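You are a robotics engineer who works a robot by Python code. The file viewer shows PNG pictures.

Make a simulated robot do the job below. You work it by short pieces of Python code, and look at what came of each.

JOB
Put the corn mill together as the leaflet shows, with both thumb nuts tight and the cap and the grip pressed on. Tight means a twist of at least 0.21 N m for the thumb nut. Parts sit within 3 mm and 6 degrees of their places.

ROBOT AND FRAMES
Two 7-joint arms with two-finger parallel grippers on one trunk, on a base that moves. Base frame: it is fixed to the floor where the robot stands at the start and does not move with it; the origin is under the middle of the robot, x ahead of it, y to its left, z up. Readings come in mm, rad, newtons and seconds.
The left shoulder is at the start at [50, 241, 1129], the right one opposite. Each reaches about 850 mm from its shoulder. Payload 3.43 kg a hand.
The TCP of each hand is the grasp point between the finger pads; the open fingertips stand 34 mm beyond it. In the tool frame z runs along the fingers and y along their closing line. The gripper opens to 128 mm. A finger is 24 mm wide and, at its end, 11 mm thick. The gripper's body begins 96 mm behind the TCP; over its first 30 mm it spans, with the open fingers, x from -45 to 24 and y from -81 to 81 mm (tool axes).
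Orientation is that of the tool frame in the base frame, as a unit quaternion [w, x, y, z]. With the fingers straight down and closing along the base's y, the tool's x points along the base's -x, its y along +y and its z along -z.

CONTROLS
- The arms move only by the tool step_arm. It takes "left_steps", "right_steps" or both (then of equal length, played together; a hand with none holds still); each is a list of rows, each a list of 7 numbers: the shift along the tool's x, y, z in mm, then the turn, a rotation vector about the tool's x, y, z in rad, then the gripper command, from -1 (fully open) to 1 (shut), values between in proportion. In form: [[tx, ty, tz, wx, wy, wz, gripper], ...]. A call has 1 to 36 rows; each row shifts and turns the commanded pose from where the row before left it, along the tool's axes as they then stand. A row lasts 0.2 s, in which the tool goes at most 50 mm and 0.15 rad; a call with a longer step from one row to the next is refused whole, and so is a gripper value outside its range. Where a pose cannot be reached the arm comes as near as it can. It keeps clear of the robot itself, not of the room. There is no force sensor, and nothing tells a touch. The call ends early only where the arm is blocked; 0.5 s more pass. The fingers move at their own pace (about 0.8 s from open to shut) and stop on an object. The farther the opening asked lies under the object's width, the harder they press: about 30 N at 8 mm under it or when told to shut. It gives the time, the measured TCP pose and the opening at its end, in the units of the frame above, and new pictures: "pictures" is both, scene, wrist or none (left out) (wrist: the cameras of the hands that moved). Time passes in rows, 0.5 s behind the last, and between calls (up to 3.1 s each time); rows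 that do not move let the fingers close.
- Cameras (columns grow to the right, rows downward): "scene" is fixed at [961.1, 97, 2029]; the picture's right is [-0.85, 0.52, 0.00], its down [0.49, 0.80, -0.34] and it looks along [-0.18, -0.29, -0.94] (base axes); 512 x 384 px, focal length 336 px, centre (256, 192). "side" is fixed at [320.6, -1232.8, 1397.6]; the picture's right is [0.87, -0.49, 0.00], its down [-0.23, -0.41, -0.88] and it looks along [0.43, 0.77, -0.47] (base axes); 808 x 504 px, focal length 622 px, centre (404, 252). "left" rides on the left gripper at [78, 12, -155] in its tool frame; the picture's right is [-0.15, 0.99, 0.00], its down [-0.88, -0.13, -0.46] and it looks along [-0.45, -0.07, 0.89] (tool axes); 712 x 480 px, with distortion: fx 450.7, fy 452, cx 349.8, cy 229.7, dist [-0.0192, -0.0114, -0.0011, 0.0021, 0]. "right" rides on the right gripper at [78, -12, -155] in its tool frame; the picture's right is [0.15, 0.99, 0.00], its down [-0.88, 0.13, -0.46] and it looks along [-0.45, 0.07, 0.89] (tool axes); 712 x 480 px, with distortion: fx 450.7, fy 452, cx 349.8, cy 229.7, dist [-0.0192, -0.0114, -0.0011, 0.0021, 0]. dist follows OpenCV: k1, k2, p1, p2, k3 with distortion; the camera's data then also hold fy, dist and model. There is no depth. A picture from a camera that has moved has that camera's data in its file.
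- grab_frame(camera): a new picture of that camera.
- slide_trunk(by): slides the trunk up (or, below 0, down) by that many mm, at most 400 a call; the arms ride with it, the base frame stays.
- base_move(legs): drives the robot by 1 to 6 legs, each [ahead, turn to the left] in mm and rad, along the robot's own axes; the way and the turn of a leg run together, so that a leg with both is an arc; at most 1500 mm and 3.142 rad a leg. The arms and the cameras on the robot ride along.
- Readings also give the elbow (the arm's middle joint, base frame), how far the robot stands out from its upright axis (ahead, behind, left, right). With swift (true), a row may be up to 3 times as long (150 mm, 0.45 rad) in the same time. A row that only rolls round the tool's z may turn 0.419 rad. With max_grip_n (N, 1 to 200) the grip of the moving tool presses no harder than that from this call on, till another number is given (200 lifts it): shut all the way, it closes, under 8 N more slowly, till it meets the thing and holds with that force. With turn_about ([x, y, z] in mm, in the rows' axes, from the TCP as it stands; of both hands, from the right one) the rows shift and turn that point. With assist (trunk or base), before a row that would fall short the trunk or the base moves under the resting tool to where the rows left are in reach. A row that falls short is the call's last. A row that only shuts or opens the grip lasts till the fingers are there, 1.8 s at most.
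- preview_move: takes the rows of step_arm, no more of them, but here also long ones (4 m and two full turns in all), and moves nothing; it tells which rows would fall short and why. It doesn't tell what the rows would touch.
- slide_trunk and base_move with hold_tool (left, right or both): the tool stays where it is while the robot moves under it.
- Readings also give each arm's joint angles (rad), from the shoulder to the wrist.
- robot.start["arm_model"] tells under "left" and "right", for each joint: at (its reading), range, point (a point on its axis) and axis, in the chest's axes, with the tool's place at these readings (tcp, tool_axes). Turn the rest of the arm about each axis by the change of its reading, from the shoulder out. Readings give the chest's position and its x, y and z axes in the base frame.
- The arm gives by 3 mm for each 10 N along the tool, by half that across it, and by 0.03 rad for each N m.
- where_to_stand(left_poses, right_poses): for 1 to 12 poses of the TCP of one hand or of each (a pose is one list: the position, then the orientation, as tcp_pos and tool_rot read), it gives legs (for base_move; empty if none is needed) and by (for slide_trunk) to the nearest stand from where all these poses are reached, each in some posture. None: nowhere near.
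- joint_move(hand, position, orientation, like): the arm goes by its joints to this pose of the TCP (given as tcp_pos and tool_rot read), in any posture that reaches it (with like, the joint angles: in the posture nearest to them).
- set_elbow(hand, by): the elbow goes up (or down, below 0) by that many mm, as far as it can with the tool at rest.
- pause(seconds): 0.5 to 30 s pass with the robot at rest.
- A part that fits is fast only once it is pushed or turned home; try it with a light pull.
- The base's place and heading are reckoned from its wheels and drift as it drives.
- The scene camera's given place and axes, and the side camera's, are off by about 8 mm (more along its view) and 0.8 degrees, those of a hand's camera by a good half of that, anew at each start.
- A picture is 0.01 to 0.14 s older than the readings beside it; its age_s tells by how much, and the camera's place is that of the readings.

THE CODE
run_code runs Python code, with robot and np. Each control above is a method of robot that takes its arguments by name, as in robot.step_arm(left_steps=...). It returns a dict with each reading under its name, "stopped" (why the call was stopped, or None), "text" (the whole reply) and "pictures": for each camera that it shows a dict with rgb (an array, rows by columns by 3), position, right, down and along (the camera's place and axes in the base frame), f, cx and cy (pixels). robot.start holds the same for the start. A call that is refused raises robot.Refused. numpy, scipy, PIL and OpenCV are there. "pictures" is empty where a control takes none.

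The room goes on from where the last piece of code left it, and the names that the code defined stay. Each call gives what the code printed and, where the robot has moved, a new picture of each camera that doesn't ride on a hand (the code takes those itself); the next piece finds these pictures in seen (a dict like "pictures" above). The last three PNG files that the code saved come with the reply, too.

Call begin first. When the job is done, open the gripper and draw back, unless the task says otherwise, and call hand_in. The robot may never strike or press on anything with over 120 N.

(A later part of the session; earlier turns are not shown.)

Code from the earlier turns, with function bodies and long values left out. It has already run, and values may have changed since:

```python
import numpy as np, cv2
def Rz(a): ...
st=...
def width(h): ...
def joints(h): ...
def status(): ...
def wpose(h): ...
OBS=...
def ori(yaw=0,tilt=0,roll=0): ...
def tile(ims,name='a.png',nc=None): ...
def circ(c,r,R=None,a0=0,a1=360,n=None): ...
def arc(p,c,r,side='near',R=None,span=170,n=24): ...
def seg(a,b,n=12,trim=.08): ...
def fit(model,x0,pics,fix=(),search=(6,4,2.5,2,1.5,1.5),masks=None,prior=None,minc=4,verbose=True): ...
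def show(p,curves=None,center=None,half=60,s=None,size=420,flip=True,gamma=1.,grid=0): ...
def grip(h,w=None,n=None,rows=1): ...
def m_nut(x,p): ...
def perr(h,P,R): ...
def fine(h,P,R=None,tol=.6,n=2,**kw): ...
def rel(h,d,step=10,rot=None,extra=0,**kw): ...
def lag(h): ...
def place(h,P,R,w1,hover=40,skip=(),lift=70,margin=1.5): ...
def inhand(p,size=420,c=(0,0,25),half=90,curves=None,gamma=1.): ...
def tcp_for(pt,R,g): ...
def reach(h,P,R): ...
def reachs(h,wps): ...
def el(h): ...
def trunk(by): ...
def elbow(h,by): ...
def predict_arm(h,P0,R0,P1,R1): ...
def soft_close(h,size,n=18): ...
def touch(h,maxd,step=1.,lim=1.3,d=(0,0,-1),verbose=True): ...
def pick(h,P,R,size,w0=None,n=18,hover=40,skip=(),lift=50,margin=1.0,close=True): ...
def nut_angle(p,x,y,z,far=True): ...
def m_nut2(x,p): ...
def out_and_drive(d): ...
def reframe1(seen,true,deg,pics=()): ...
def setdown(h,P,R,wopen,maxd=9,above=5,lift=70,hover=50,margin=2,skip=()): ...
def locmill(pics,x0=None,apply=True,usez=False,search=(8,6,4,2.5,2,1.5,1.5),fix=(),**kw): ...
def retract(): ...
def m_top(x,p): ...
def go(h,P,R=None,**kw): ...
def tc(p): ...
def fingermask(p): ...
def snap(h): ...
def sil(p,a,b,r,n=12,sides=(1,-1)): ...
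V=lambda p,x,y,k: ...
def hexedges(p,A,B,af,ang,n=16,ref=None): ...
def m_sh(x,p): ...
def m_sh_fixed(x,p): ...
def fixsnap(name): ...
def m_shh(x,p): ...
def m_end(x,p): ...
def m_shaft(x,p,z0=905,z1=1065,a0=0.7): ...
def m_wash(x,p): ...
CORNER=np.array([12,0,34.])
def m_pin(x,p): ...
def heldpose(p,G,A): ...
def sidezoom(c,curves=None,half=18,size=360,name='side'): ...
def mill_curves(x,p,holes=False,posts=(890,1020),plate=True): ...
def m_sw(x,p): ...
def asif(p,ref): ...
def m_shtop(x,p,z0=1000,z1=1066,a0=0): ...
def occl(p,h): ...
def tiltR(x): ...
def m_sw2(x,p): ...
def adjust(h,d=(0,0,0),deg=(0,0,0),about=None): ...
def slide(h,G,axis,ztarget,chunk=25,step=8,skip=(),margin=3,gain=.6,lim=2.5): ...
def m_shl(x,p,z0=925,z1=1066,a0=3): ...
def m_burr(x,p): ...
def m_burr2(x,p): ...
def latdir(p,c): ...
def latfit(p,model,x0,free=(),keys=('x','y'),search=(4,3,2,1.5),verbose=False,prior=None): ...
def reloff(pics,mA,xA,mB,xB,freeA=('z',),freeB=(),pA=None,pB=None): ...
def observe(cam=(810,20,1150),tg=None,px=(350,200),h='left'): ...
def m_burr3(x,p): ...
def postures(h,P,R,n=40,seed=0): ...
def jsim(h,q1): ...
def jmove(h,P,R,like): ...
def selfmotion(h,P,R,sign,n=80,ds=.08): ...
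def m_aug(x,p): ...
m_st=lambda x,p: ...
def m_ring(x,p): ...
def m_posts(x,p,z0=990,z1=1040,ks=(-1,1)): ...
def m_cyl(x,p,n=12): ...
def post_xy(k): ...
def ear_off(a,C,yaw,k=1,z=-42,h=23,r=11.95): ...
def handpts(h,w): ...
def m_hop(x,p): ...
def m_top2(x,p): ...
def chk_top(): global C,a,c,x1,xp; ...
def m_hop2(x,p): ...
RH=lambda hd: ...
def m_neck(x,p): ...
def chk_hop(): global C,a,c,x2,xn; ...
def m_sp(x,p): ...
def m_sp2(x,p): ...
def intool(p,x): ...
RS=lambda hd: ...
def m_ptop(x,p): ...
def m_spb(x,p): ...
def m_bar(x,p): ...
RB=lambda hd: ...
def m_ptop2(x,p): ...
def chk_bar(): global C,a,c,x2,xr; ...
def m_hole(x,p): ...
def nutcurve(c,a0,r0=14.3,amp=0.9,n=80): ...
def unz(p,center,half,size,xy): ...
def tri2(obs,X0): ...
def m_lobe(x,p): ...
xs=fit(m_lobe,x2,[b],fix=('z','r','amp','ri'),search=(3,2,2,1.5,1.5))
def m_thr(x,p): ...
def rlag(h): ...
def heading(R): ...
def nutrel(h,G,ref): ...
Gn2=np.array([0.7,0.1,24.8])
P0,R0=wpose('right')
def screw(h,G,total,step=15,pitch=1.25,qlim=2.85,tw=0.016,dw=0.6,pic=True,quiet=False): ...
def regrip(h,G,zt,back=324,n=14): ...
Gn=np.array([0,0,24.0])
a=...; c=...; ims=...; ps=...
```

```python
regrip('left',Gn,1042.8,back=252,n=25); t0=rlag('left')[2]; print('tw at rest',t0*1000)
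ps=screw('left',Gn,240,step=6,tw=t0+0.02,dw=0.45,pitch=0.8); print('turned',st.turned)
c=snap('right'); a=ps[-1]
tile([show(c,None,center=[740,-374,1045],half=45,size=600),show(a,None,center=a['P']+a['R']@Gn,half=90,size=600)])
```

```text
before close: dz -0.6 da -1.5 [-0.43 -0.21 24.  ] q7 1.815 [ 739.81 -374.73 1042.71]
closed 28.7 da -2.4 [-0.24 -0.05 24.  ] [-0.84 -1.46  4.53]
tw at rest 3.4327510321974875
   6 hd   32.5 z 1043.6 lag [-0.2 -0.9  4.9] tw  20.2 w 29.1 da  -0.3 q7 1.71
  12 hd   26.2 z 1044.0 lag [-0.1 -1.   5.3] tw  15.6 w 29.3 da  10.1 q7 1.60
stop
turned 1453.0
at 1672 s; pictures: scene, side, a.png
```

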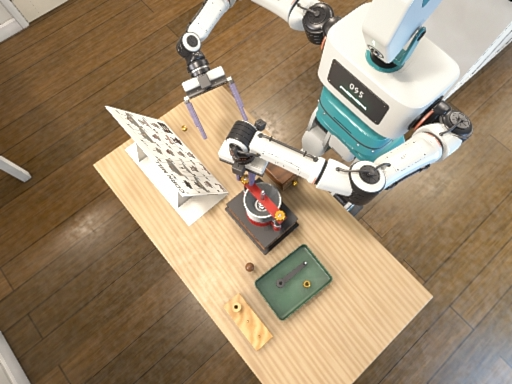

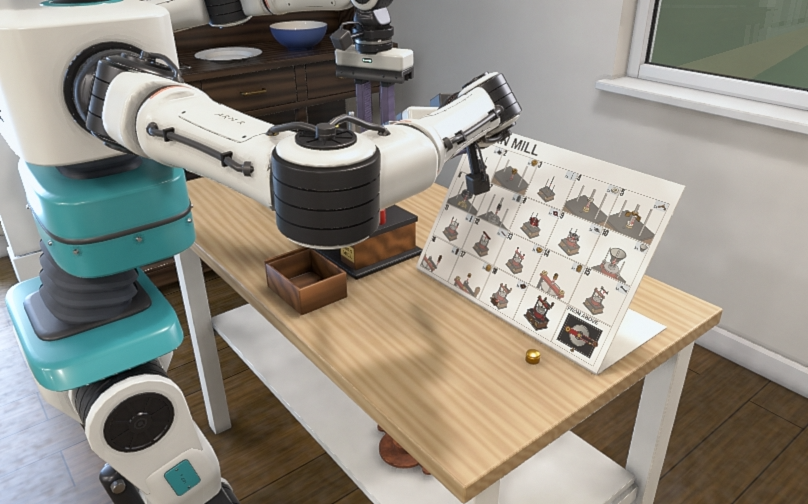

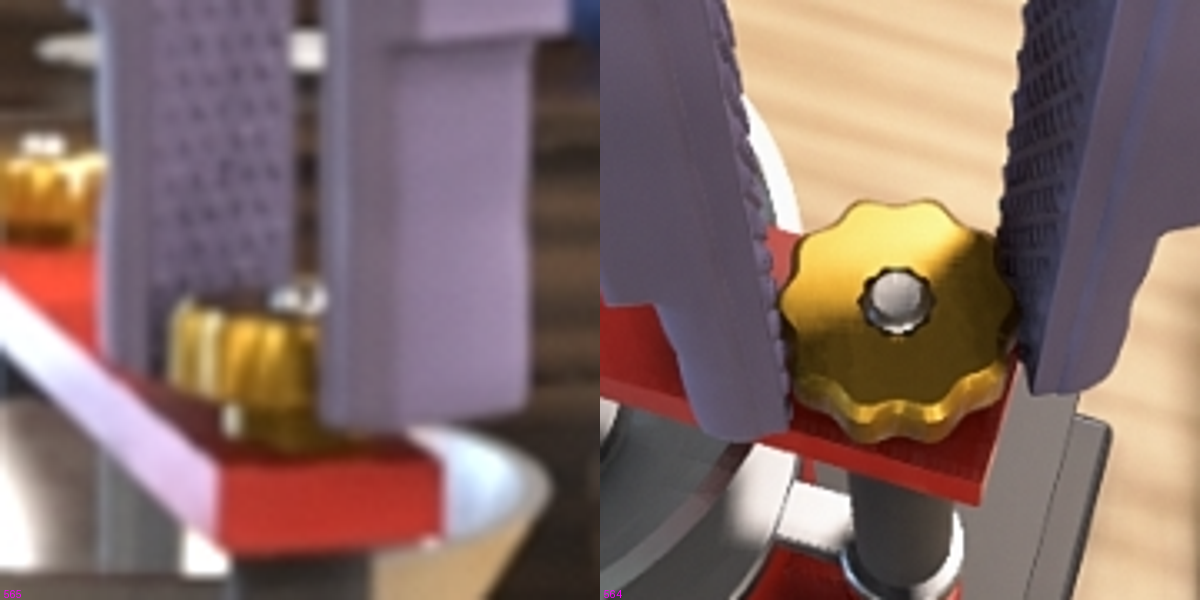

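```python
def lasttry(back,n=36,zt=None):
    grip('left',None,6); grip('left',39)
    rel('left',[0,0,0],5,rot=[0,0,np.radians(back)])
    if zt is not None:
        P,R=wpose('left'); rel('left',[0,0,zt-(P+R@Gn)[2]],3)
    da,p,x=nutrel('left',Gn,xs); g=intool(p,x); print('da',da,g,heading(p['R']),rlag('left')[2]*1000)
    assert abs(da)<7 and np.hypot(g[0],g[1])<2.5
    rel('left',p['R']@np.array([0.3*g[0],g[1],0]),5,rot=[0,0,np.radians(da)])
    soft_close('left',29,n); da,p,x=nutrel('left',Gn,xs); t0=rlag('left')[2]; print('closed',width('left'),da,'lobe',x['a']%36,t0*1000)
    ps=screw('left',Gn,16,step=2,pitch=0.3,tw=t0+0.026,dw=0.4)
    da,a,x=nutrel('left',Gn,xs); print('lobe after',x['a']%36)
    return p,a
p,a=lasttry(-36+9,zt=1042)
tile([show(p,None,center=p['P']+p['R']@Gn,half=90,size=600),show(a,None,center=a['P']+a['R']@Gn,half=90,size=600)])
```

```text
da 1.7103816900131328 [ 0.06  0.06 24.  ] -1.414544574953653 5.150457762497641
closed 28.4 0.21691025932404528 lobe 0.30345112842777533 1.294218895728748
   2 hd   -0.6 z 1042.5 lag [0.1 0.4 3.6] tw  24.1 w 28.4 da   1.3 q7 1.15
   4 hd   -2.8 z 1042.4 lag [0.5 0.2 3.6] tw  21.3 w 28.7 da   1.7 q7 1.11
   6 hd   -4.8 z 1042.7 lag [ 1.1 -0.2  3.8] tw  20.2 w 28.9 da   2.8 q7 1.07
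stop
lobe after 34.07126954860619
at 1680 s; pictures: scene, side, a.png
```

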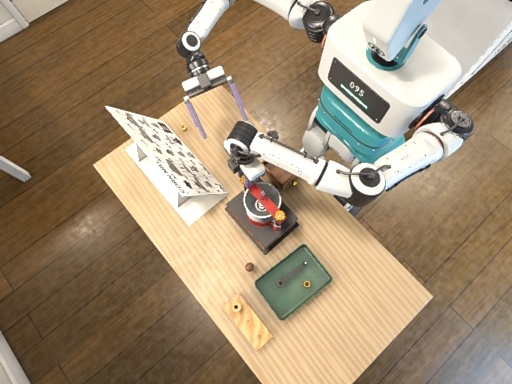

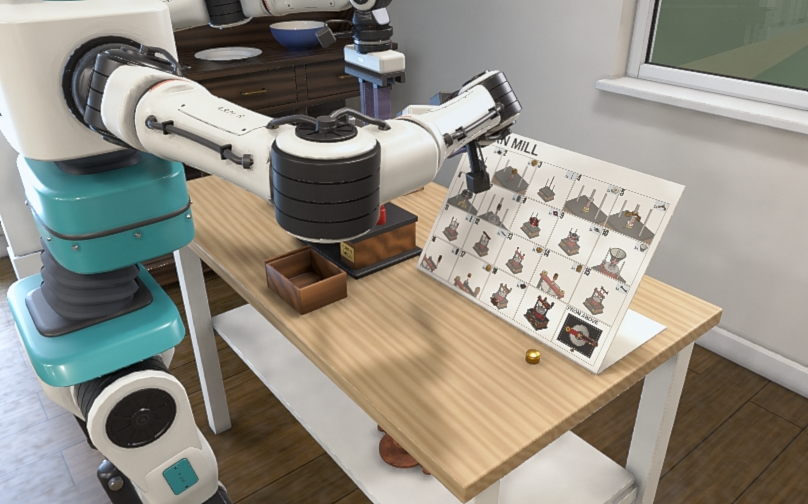

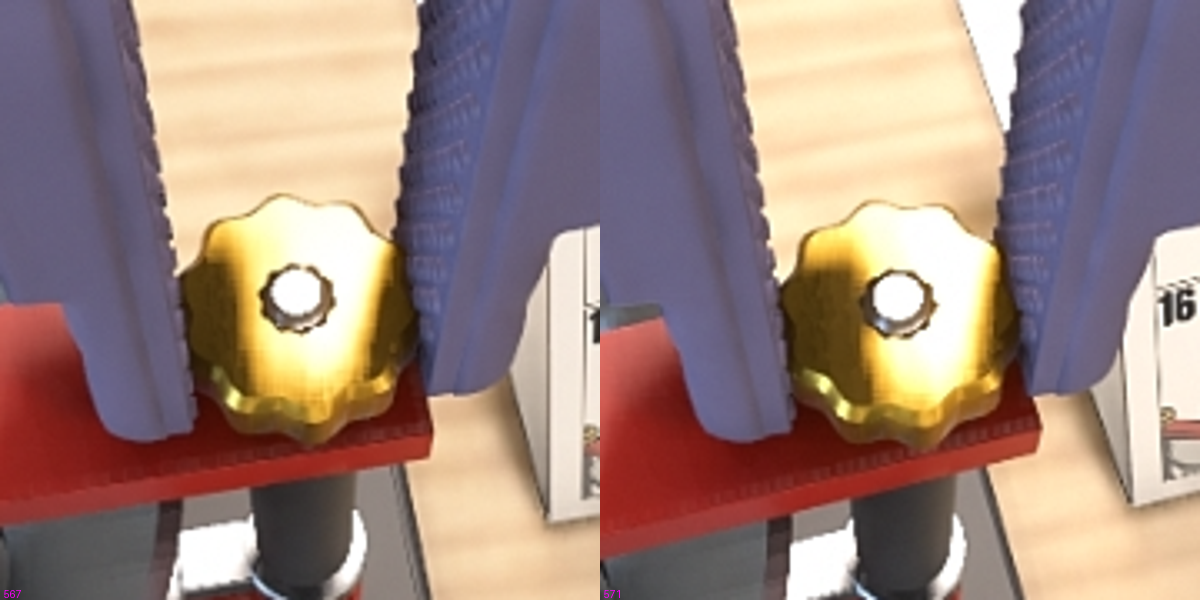

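```python
grip('left',None,6); grip('left',40); print(width('left'))
rel('left',[0,0,25],10); rel('left',[0,0,60],20)
OBS['nutR']=('cyl',740.3,-374.4,1025,1042,15.5)
go('left',[738.3,-218.5,1150],ori(-18,0))
Rn=ori(-18,0); Pn=tcp_for([738.3,-218.5,1042],Rn,Gn)
go('left',Pn+[0,0,20],Rn,margin=3,step=15); fine('left',Pn+[0,0,20],Rn,n=1,margin=3)
a=snap('left'); x1=fit(m_lobe,dict(xs,x=738.3,y=-218.5,z=1042,a=18),[a],fix=('z','r','amp','ri'),search=(3,2,2,1.5,1.5))
Pn[:2]=[x1['x'],x1['y']]
go('left',Pn,Rn,margin=2,step=8); fine('left',Pn,Rn,n=1,margin=2)
p,a=lasttry(0,n=28)
tile([show(p,None,center=p['P']+p['R']@Gn,half=90,size=600),show(a,None,center=a['P']+a['R']@Gn,half=90,size=600)])
```

```text
41.7
x=738.95 y=-218.47 z=1042.00 a=18.48(±0.90) r=14.05 amp=0.68 ri=4.58 | inl 89/89 rms 0.31
da 0.8258526362036775 [-0.04 -0.18 24.  ] -18.31404653594046 -5.253988257872847
closed 28.8 0.38243894233316666 lobe 19.04712869693829 -3.2278243338195876
   2 hd  -18.4 z 1041.6 lag [ 1.   0.7 -0.4] tw  12.9 w 28.8 da   1.1 q7 0.76
   4 hd  -20.3 z 1041.4 lag [ 1.1  0.4 -0.5] tw  15.0 w 28.9 da   2.6 q7 0.73
   6 hd  -22.5 z 1041.6 lag [ 0.6  0.6 -0.4] tw  11.8 w 29.0 da   4.9 q7 0.69
   8 hd  -24.5 z 1041.7 lag [ 0.6  0.6 -0.3] tw  12.4 w 29.3 da   6.5 q7 0.65
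stop
lobe after 18.11916274659094
at 1700 s; pictures: scene, side, a.png
```

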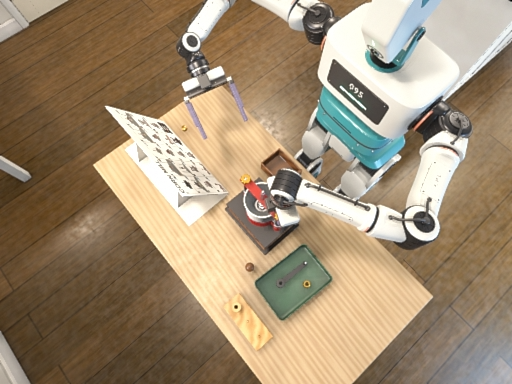

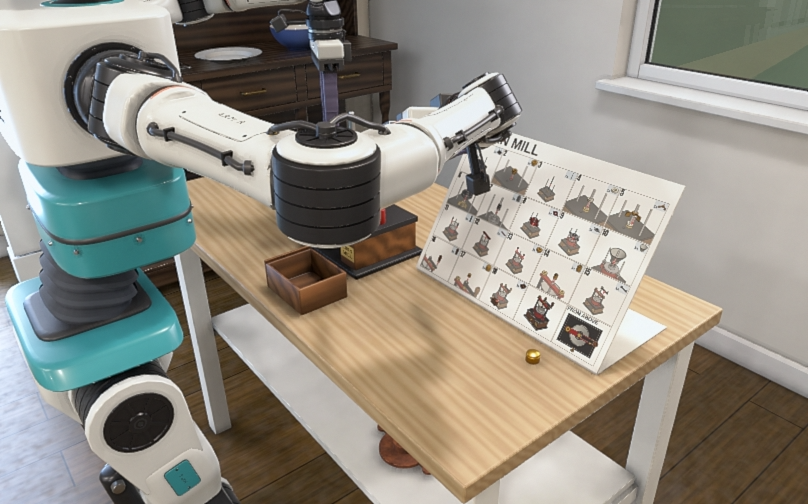

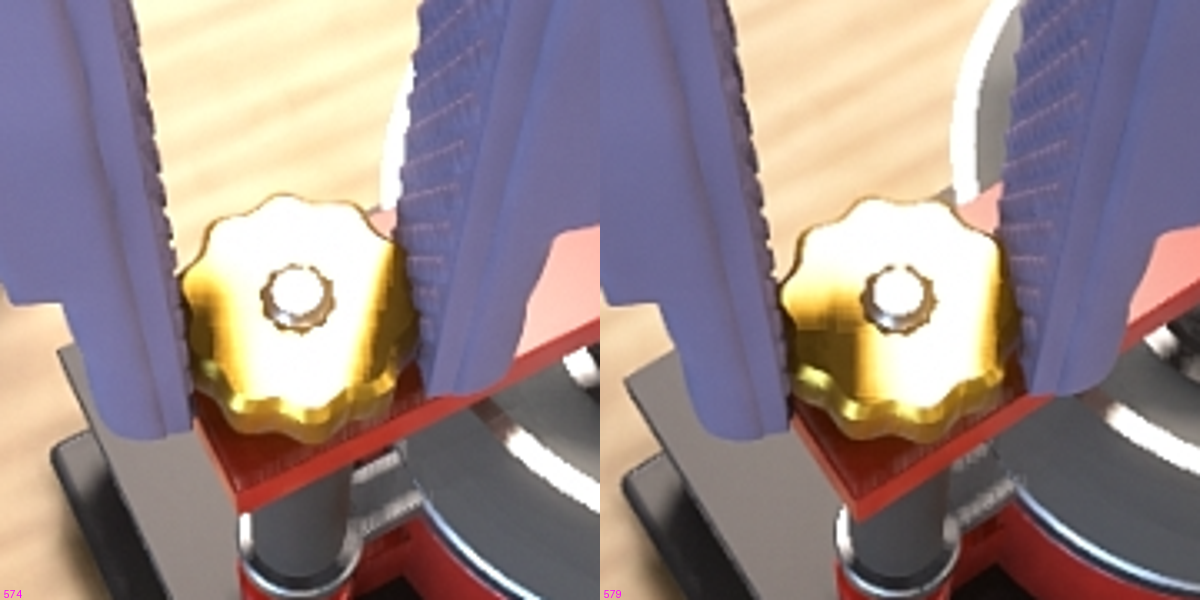

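```python
grip('left',None,6); grip('left',40); print(width('left'))
rel('left',[0,0,25],10); rel('left',[0,0,50],20)
go('left',[700,-150,1130],ori(-30,20)); grip('left',128)
try: a=observe(cam=(600,-30,1080),tg=np.array([739,-296,1020.]),px=(350,170),h='left')
except RuntimeError as e: print(e); a=snap('left')
status()
tile([show(a,None,center=[739,-296,1000],half=170,size=1000)])
```

```text
39.7
left [788.5, 3.3, 1073.0] [0.401, 0.402, 0.77, -0.292] w 127.9 q [1.285, 1.339, -1.382, 2.25, 1.78, -0.532, -0.222] el [500.6, 409.9, 1199.4]
right [786.2, -378.2, 1095.5] [0.379, -0.474, 0.719, 0.339] w 127.8 q [1.213, 1.447, -1.227, 1.859, 2.492, -1.018, -1.077] el [443.8, -671.9, 1211.0]
base [350.5, -124.2, -0.017] chest [354.1, -122.7, 1224.7] trunk [-395.0, 6.0] out [519.0, 280.0, 602.0, 606.0] t 1709.6
at 1710 s; pictures: scene, side, a.png
```

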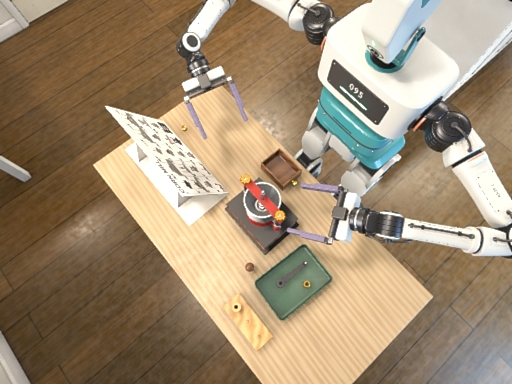

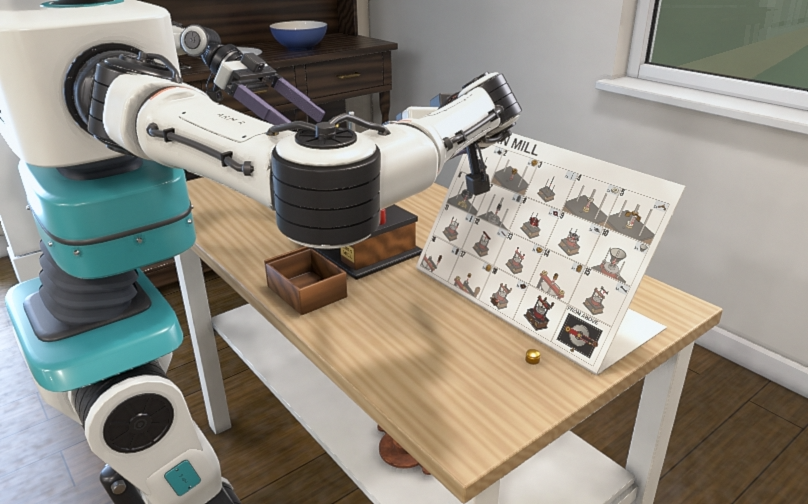

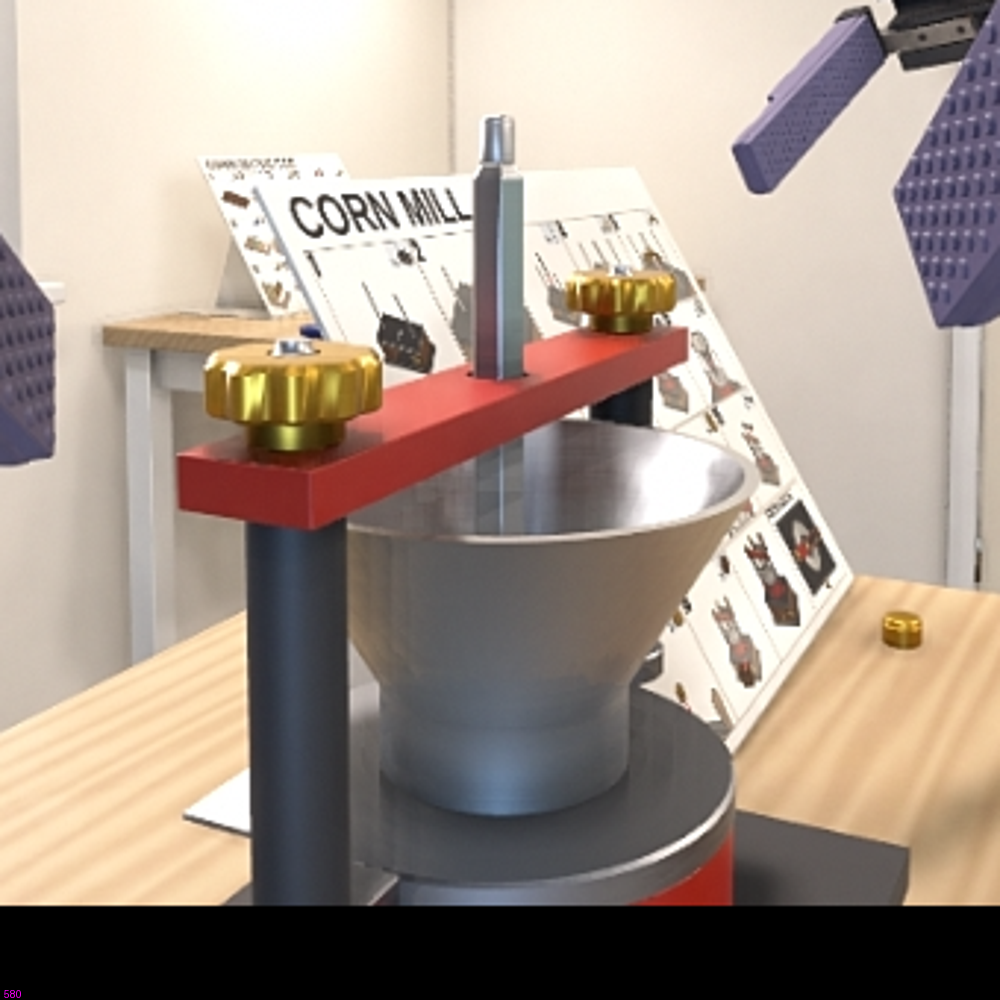

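```python
go('left',[700,-60,1020],ori(-35,30)); grip('left',60)
go('left',[735,15,890],ori(-35,30)); SP=[snap('left')]
go('left',[745,-13,875],ori(0,25)); SP.append(snap('left')); status()
def m_slv(x,p):
    Q=tiltR(x); c=np.array([x['x'],x['y'],x['z']]); u=Q[:,2]
    return [circ(c,x['ri'],Q,n=24)]+sil(p,c-u*3,c-u*(x['h']-2),x['r'],10)+[arc(p,c-u*(x['h']-.4),x['r']-.1,'near',Q,span=130,n=12),arc(p,c-u*0.5,x['r']-.3,'far',Q,span=130,n=12)]
xv=fit(m_slv,dict(x=777,y=-13.5,z=827.5,r=11,ri=7.2,h=23,rx=0,ry=0),SP,fix=('rx','ry'))
tile([show(p,m_slv(xv,p),center=[777,-13.5,817],half=50,size=700) for p in SP])
```

```text
left [860.4, 166.7, 874.4] [0.219, 0.005, 0.976, -0.001] w 60.9 q [1.204, 1.093, -1.571, 1.93, 0.908, -1.07, 1.023] el [563.9, 380.3, 1169.8]
right [786.1, -377.5, 1095.8] [0.379, -0.474, 0.72, 0.338] w 127.8 q [1.203, 1.447, -1.213, 1.859, 2.491, -1.021, -1.072] el [446.1, -669.4, 1209.3]
base [350.5, -124.2, -0.017] chest [353.5, -123.1, 1222.1] trunk [-395.0, 6.0] out [527.0, 280.0, 570.0, 606.0] t 1721.1
x=778.17 y=-13.42 z=828.35 r=10.84 ri=7.17 h=23.34 rx=0.00 ry=0.00 | inl 129/136 rms 0.38
at 1721 s; pictures: scene, side, a.png
```

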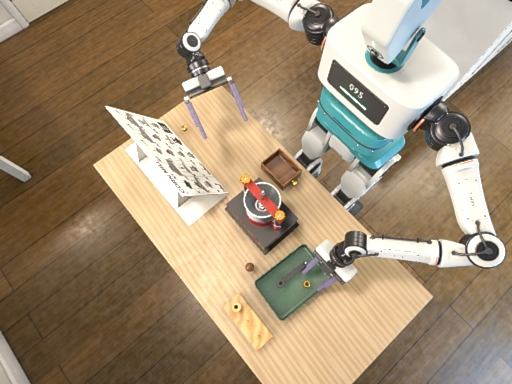

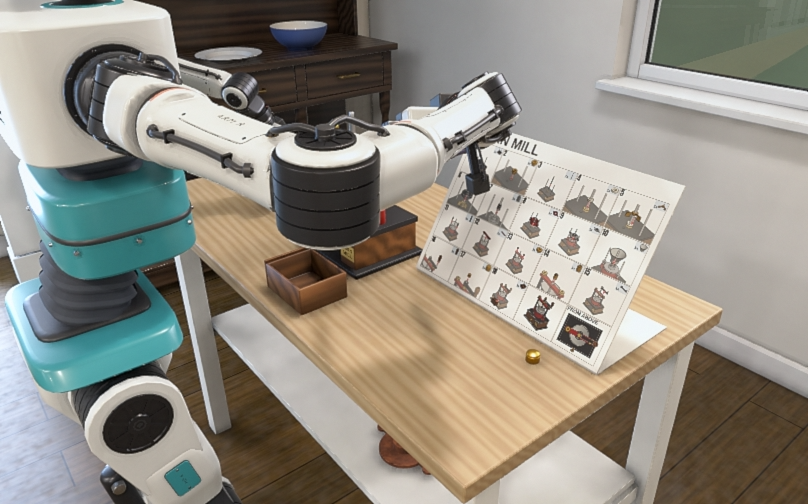

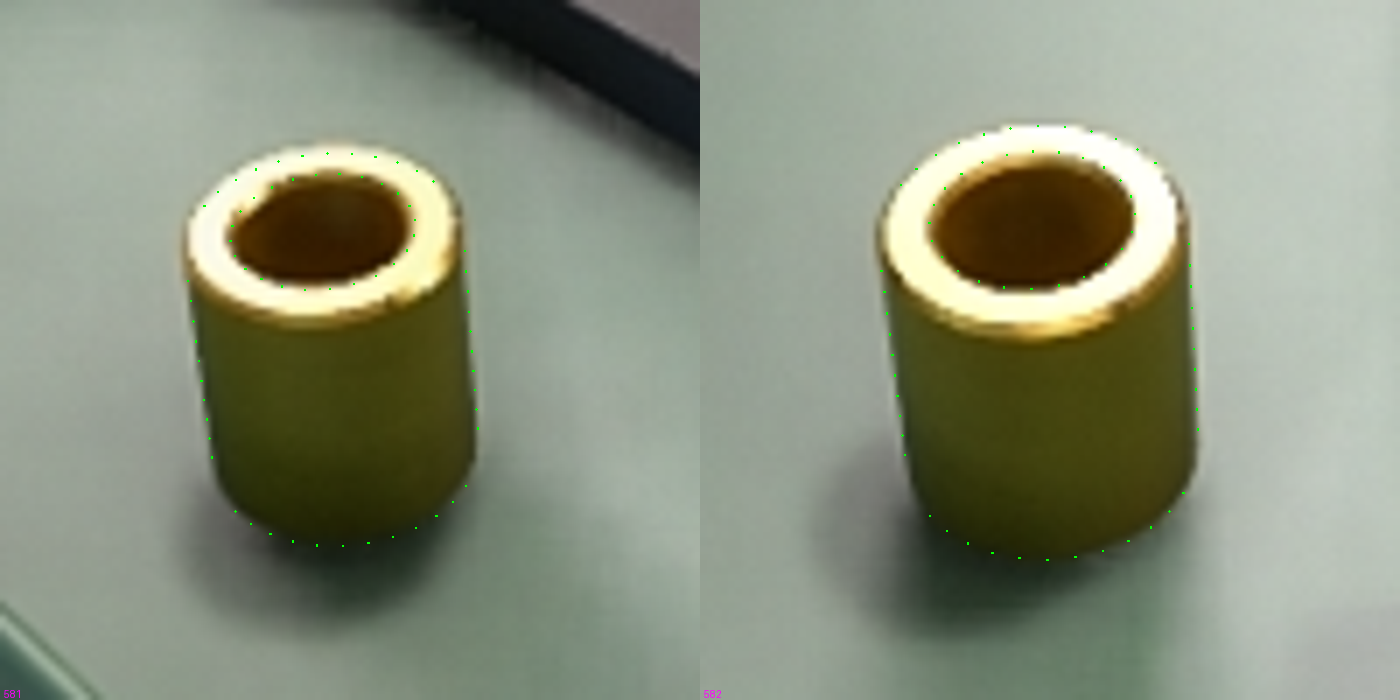

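```python
OBS.pop('sleeve')
Rv=ori(0,22); Pv=tcp_for([778.2-6,-13.4,809.5],Rv,CORNER)
grip('left',37); print(width('left'))
go('left',Pv+[-4,0,25],Rv,margin=2)
go('left',Pv,Rv,margin=2,step=8); fine('left',Pv,Rv,n=1,margin=2)
a=snap('left'); x1=fit(m_slv,xv,[a],fix=('rx','ry','z','r','ri','h')); g=intool(a,x1); print(g)
assert abs(g[1])<1.6
rel('left',a['R']@np.array([0,g[1],0]),3)
soft_close('left',22,20); print(width('left'))
b=snap('left'); xs=fit(m_slv,x1,[b],fix=('rx','ry','z','r','ri','h')); Gv=intool(b,xs); Rg=b['R']; print(Gv)
rel('left',[0,0,15],5); rel('left',[0,0,45],15)
a2=snap('left'); C=a2['P']+a2['R']@Gv
x2=fit(m_slv,dict(xs,x=C[0],y=C[1],z=C[2]),[a2],fix=('rx','ry','z','r','ri','h')); print(intool(a2,x2),width('left'))
tile([show(b,m_slv(xs,b),center=[778,-13,818],half=70,size=600),show(a2,m_slv(x2,a2),center=C-[0,0,10],half=70,size=600)])
```

```text
38.5
x=778.53 y=-13.58 z=828.35 r=10.84 ri=7.17 h=23.34 rx=0.00 ry=0.00 | inl 67/68 rms 0.29
[ 0.13 -0.27 17.67]
21.0
x=778.32 y=-13.39 z=828.35 r=10.84 ri=7.17 h=23.34 rx=0.00 ry=0.00 | inl 44/68 rms 0.37
[ 0.53  0.14 17.96]
x=778.33 y=-14.28 z=888.17 r=10.84 ri=7.17 h=23.34 rx=0.00 ry=0.00 | inl 46/68 rms 0.36
[ 0.4   0.11 18.01] 21.0
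at 1732 s; pictures: scene, side, a.png
```

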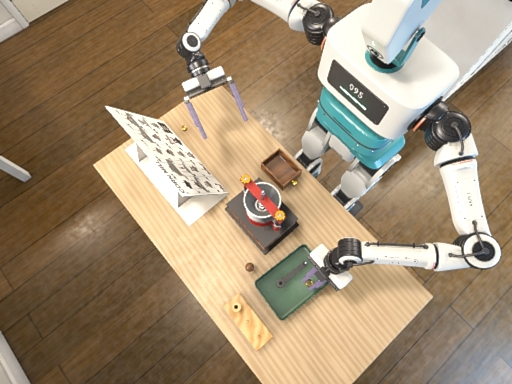

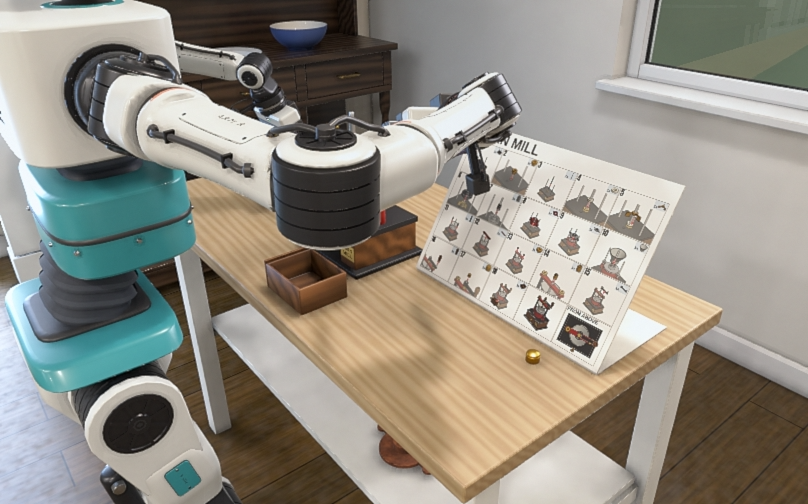

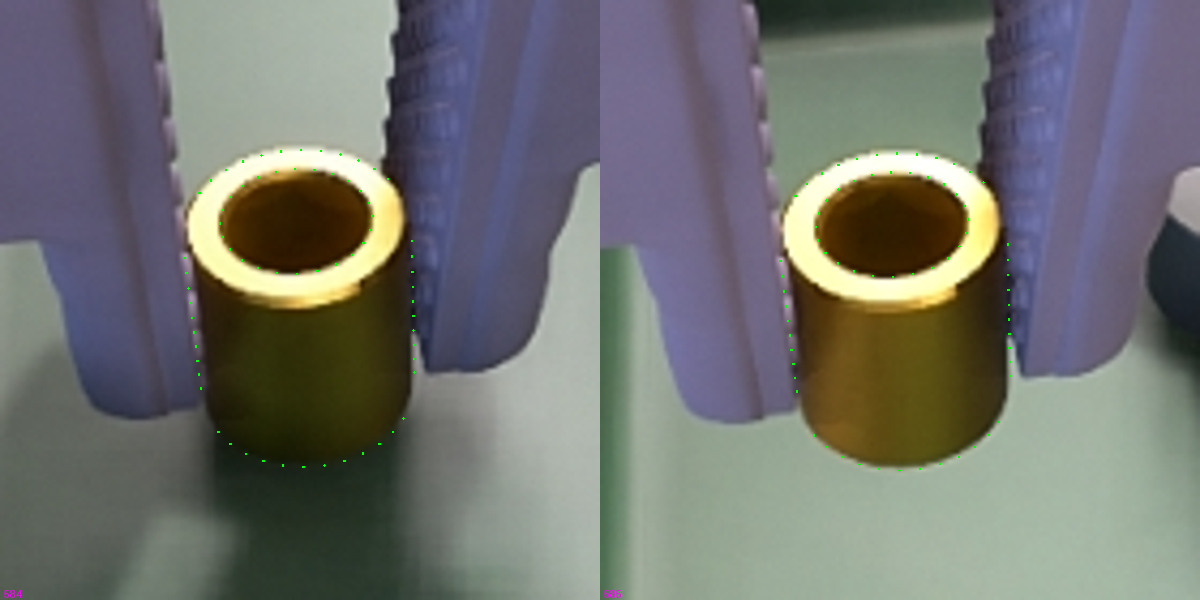

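```python
Rv=Rg
go('left',tcp_for([760,-40,1060],Rv,Gv),Rv)
go('left',tcp_for([745,-150,1140],Rv,Gv),Rv)
go('left',tcp_for([739.3,-296.5,1135],Rv,Gv),Rv,margin=5)
go('left',tcp_for([739.3,-296.5,1116],Rv,Gv),Rv,margin=3,step=10); fine('left',tcp_for([739.3,-296.5,1116],Rv,Gv),Rv,n=1,margin=3)
a=snap('left'); c=snap('right'); C=a['P']+a['R']@Gv; status()
x2=fit(m_slv,dict(xs,x=C[0],y=C[1],z=C[2]),[a],fix=('rx','ry','z','r','ri','h'))
def axis(x,z0,z1,n=14): return [seg(np.array([x['x'],x['y'],z0]),np.array([x['x'],x['y'],z1]),n)]
tile([show(a,m_slv(x2,a)+axis(x2,1030,1095),center=C-[0,0,35],half=80,size=700),show(c,m_slv(x2,c),center=C-[0,0,30],half=45,size=700)])
```

```text
left [842.3, -118.9, 1132.8] [0.191, 0.013, 0.982, -0.004] w 21.0 q [1.773, 0.271, -1.401, 1.686, 1.41, -1.703, 1.384] el [705.4, 176.2, 1288.9]
right [786.3, -377.7, 1095.6] [0.379, -0.473, 0.72, 0.338] w 127.8 q [1.199, 1.447, -1.215, 1.859, 2.491, -1.019, -1.075] el [447.5, -671.6, 1208.2]
base [350.5, -124.2, -0.017] chest [352.3, -122.4, 1223.9] trunk [-395.0, 6.0] out [519.0, 280.0, 361.0, 606.0] t 1738.9
x=739.73 y=-297.41 z=1115.68 r=10.84 ri=7.17 h=23.34 rx=0.00 ry=0.00 | inl 46/68 rms 0.36
at 1739 s; pictures: scene, side, a.png
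```

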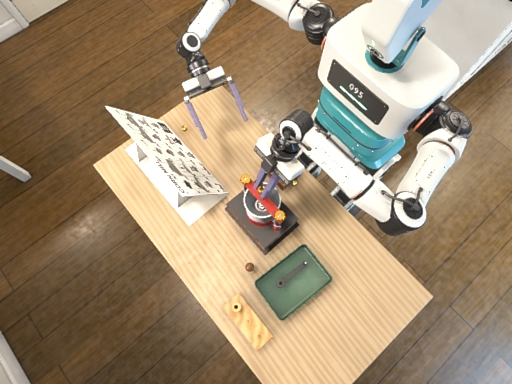

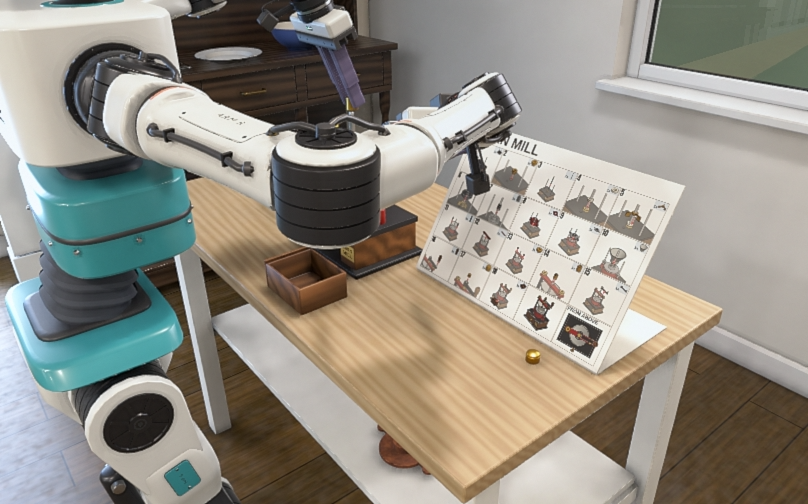

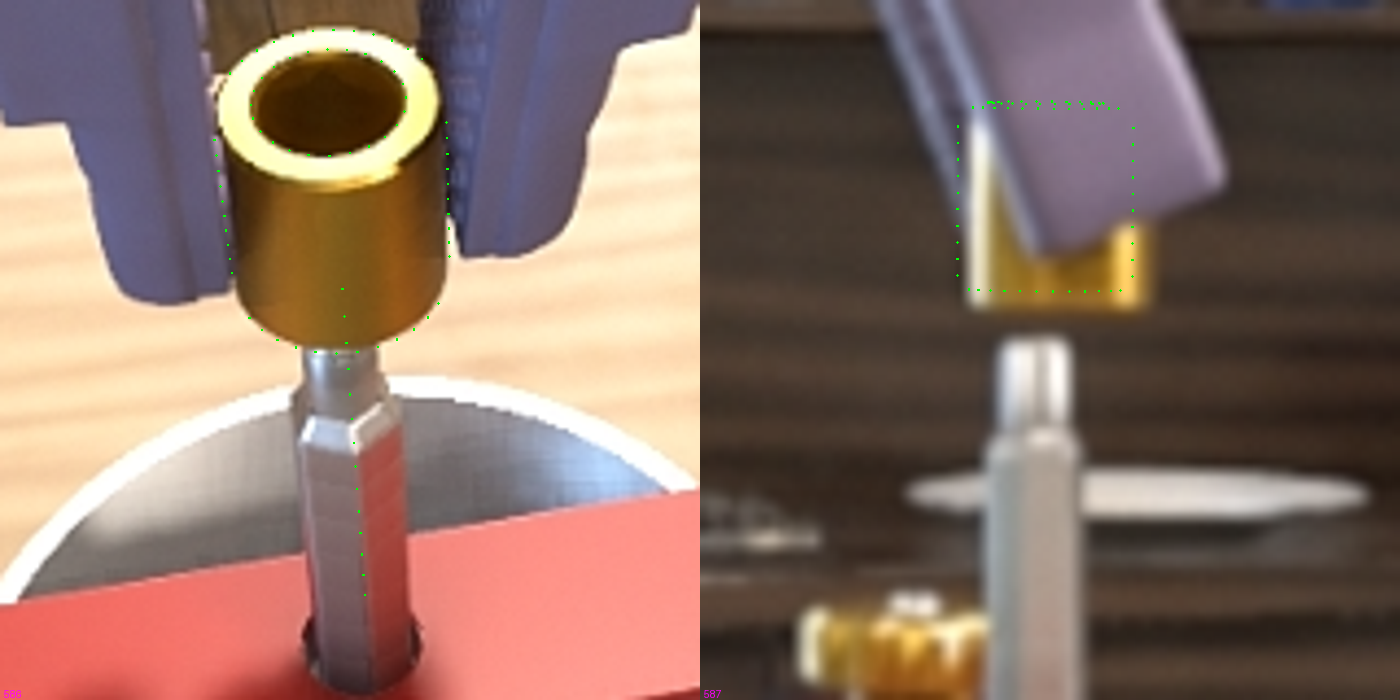

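```python
rel('left',[-2.9,0.9,0],5)
c0=snap('right'); a0=snap('left')
r=touch('left',26,2,lim=2.0)
a=snap('left'); c=snap('right'); C=a['P']+a['R']@Gv; print(C)
x2=fit(m_slv,dict(xs,x=C[0],y=C[1],z=C[2]),[a],fix=('rx','ry','z','r','ri','h')); print(intool(a,x2))
tile([show(c0,None,center=[739,-296,1085],half=45,size=500),show(c,None,center=[739,-296,1085],half=45,size=500),show(a,m_slv(x2,a),center=C-[0,0,20],half=80,size=500)])
```

```text
touch [(2.0, 0.8), (4.0, 0.7), (6.0, 0.4), (8.0, 0.3), (10.0, -0.0), (12.0, 0.3), (14.0, 1.0), (16.0, 0.7), (18.0, -0.0), (20.0, 0.1), (22.0, 0.5), (24.0, -0.8), (26.0, -0.3)] free pos [ 731.25 -295.94 1105.88]
[ 737.3  -295.73 1089.35]
x=737.37 y=-295.72 z=1089.35 r=10.84 ri=7.17 h=23.34 rx=0.00 ry=0.00 | inl 46/68 rms 0.39
[ 0.47  0.15 17.98]
at 1746 s; pictures: scene, side, a.png
```

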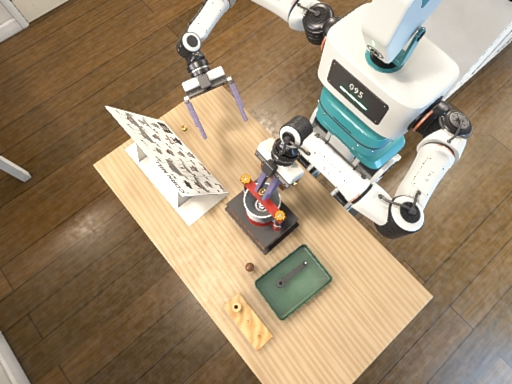

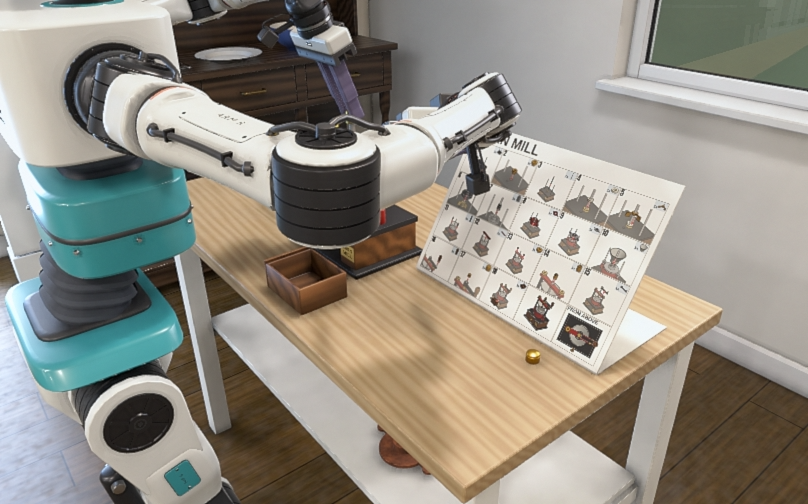

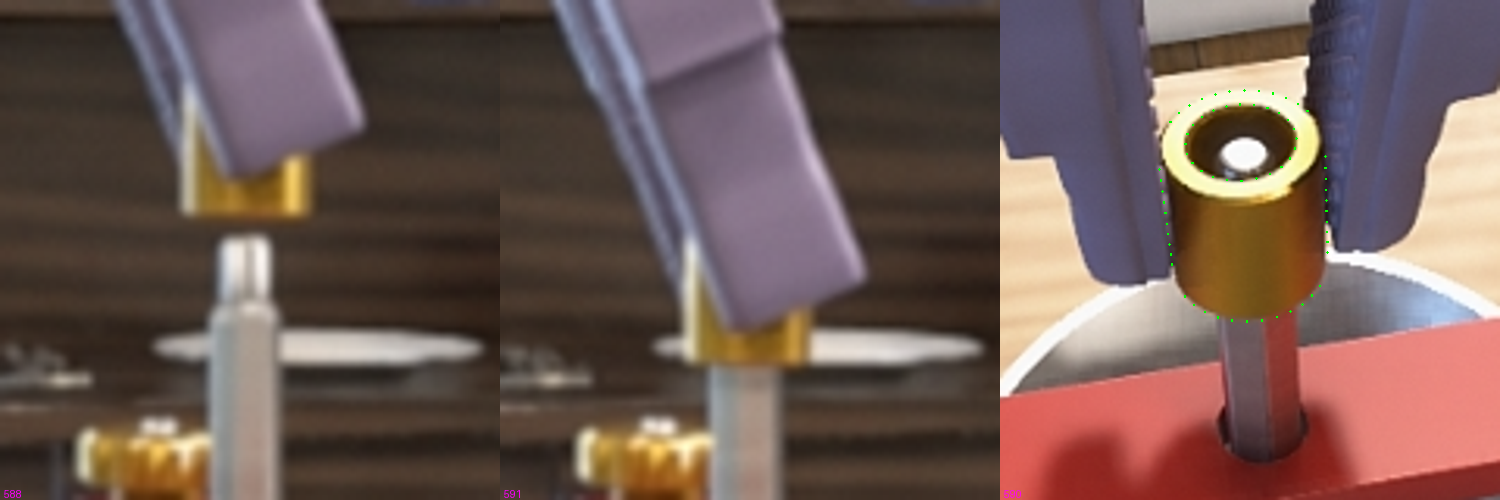

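```python
r=slide('left',Gv,(737.8,-296.0),1055,skip=('shaft',),chunk=18,step=6); print(r)
r=touch('left',10,1.2,lim=1.7); print(wpose('left')[0]+wpose('left')[1]@Gv)
c0=snap('right')
if r: rel('left',[0,0,1.6],2)
grip('left',None,6); grip('left',38); print(width('left'))
rel('left',[-12,0,18],8); rel('left',[-40,0,45],15)
a=snap('left'); c=snap('right')
tile([show(c0,None,center=[739,-296,1050],half=55,size=600),show(c,None,center=[739,-296,1050],half=55,size=600),show(a,None,center=[739,-296,1050],half=80,size=600)])
OBS['sleeve']=('cyl',739,-296.5,1025,1050,11.5)
```

```text
clear (10.0, 'finger', 'bar', np.float64(1.0))
[[-1.0, 0.1, 0.4], [0.2, 0.3, 0.5]]
[ 737.99 -295.66 1055.53]
touch [(1.2, 0.7), (2.4, -0.0), (3.6, 0.9), (4.8, 2.1)] HIT pos [ 731.04 -295.09 1069.66]
[ 737.32 -295.03 1052.82]
38.5
at 1754 s; pictures: scene, side, a.png
```

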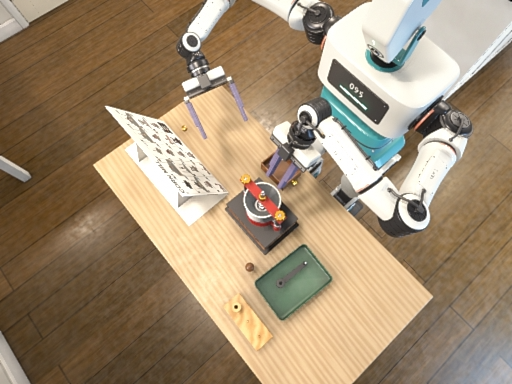

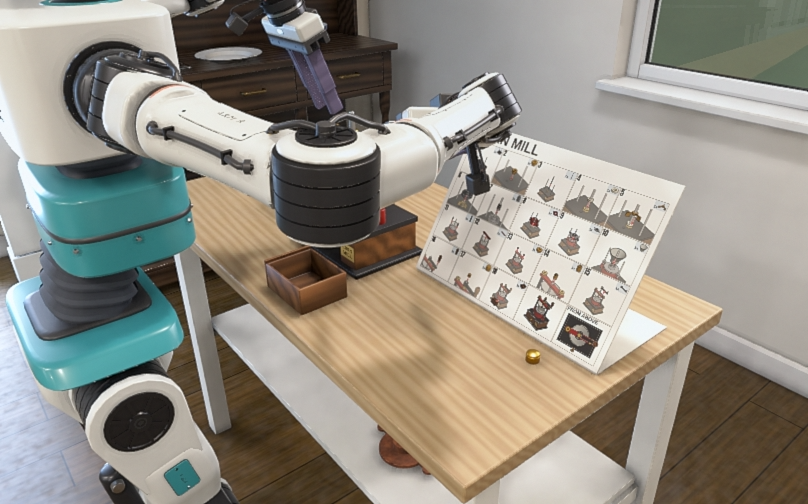

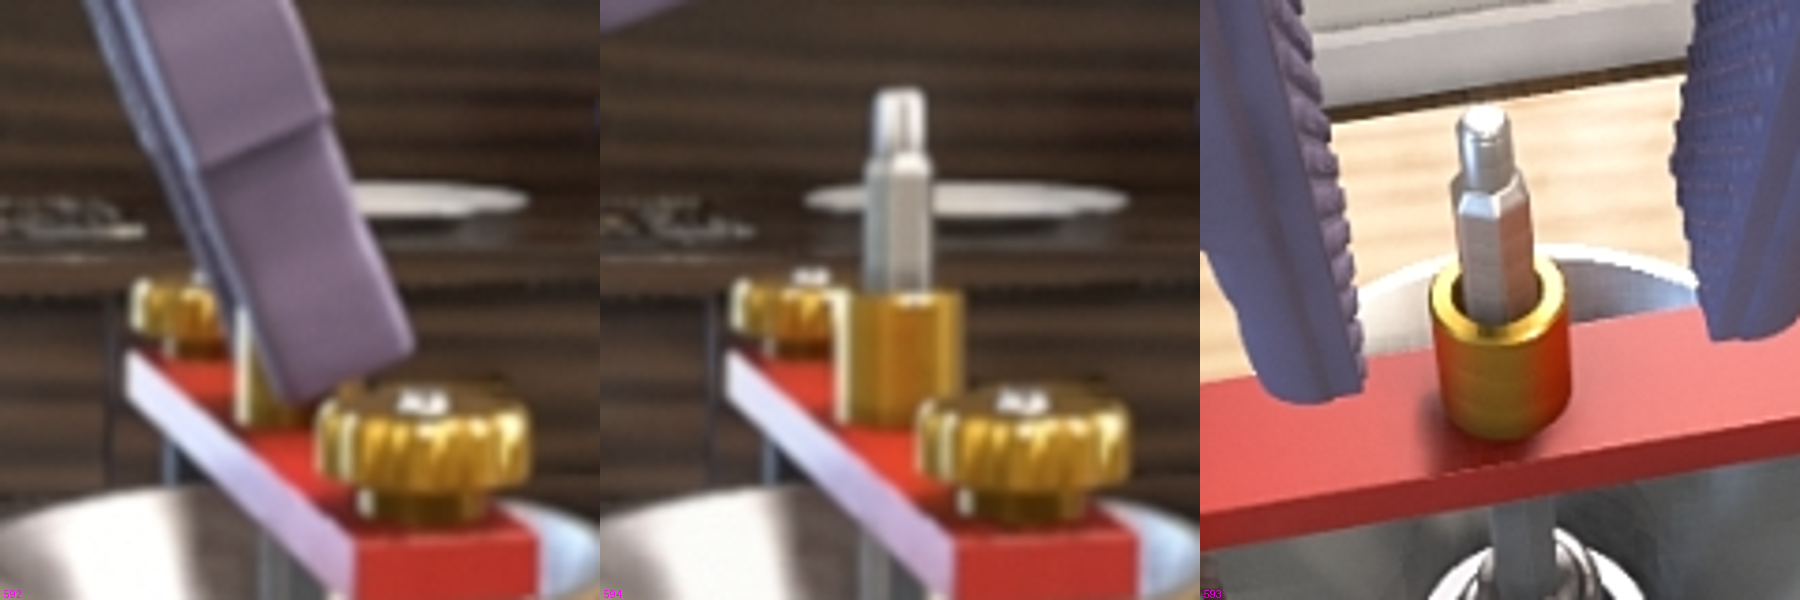

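```python
def m_hx(x,p):
    c=np.array([x['x'],x['y'],x['z']]); cam=np.array(p['position']); d=cam-c; th=np.degrees(np.arctan2(d[1],d[0])); cs=[]
    for k in range(6):
        an=x['a']+60*k; df=(an-th+180)%360-180
        if abs(df)<118:
            e=c+x['R']*np.array([np.cos(np.radians(an)),np.sin(np.radians(an)),0])
            cs.append(seg(e-[0,0,28],e-[0,0,14.5],10))
    cs+=sil(p,c-[0,0,9],c-[0,0,2],4.0,6)+[arc(p,c,3.1,'far',np.eye(3),span=120,n=8)]
    return cs
HP=[a]
go('left',[715,-250,1135],ori(-30,15),margin=8); HP.append(snap('left'))
go('left',[738,-296,1140],ori(0,0),margin=8); HP.append(snap('left'))
for p in HP: xh=fit(m_hx,dict(x=738,y=-296,z=1086,a=6,R=6.3),[p],fix=('z','R'),search=(3,2,1.5,1.5,1))
xh=fit(m_hx,dict(x=738,y=-296,z=1086,a=6,R=6.3),HP,search=(3,2,1.5,1.5,1))
tile([show(p,m_hx(xh,p),center=[738,-296,1070],half=45,size=600) for p in HP])
```

```text
x=739.99(±0.48) y=-296.13 z=1086.00 a=4.08(±1.72) R=6.30 | inl 52/60 rms 0.35
x=740.05(±21.39) y=-297.44(±19.18) z=1086.00 a=-2.21(±9.14) R=6.30 | inl 19/60 rms 0.16
x=738.57 y=-295.41 z=1086.00 a=7.35(±1.99) R=6.30 | inl 50/60 rms 0.45
x=738.37 y=-295.96 z=1087.03(±0.43) a=0.26(±1.52) R=6.47 | inl 113/180 rms 0.45
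at 1757 s; pictures: scene, side, a.png
```

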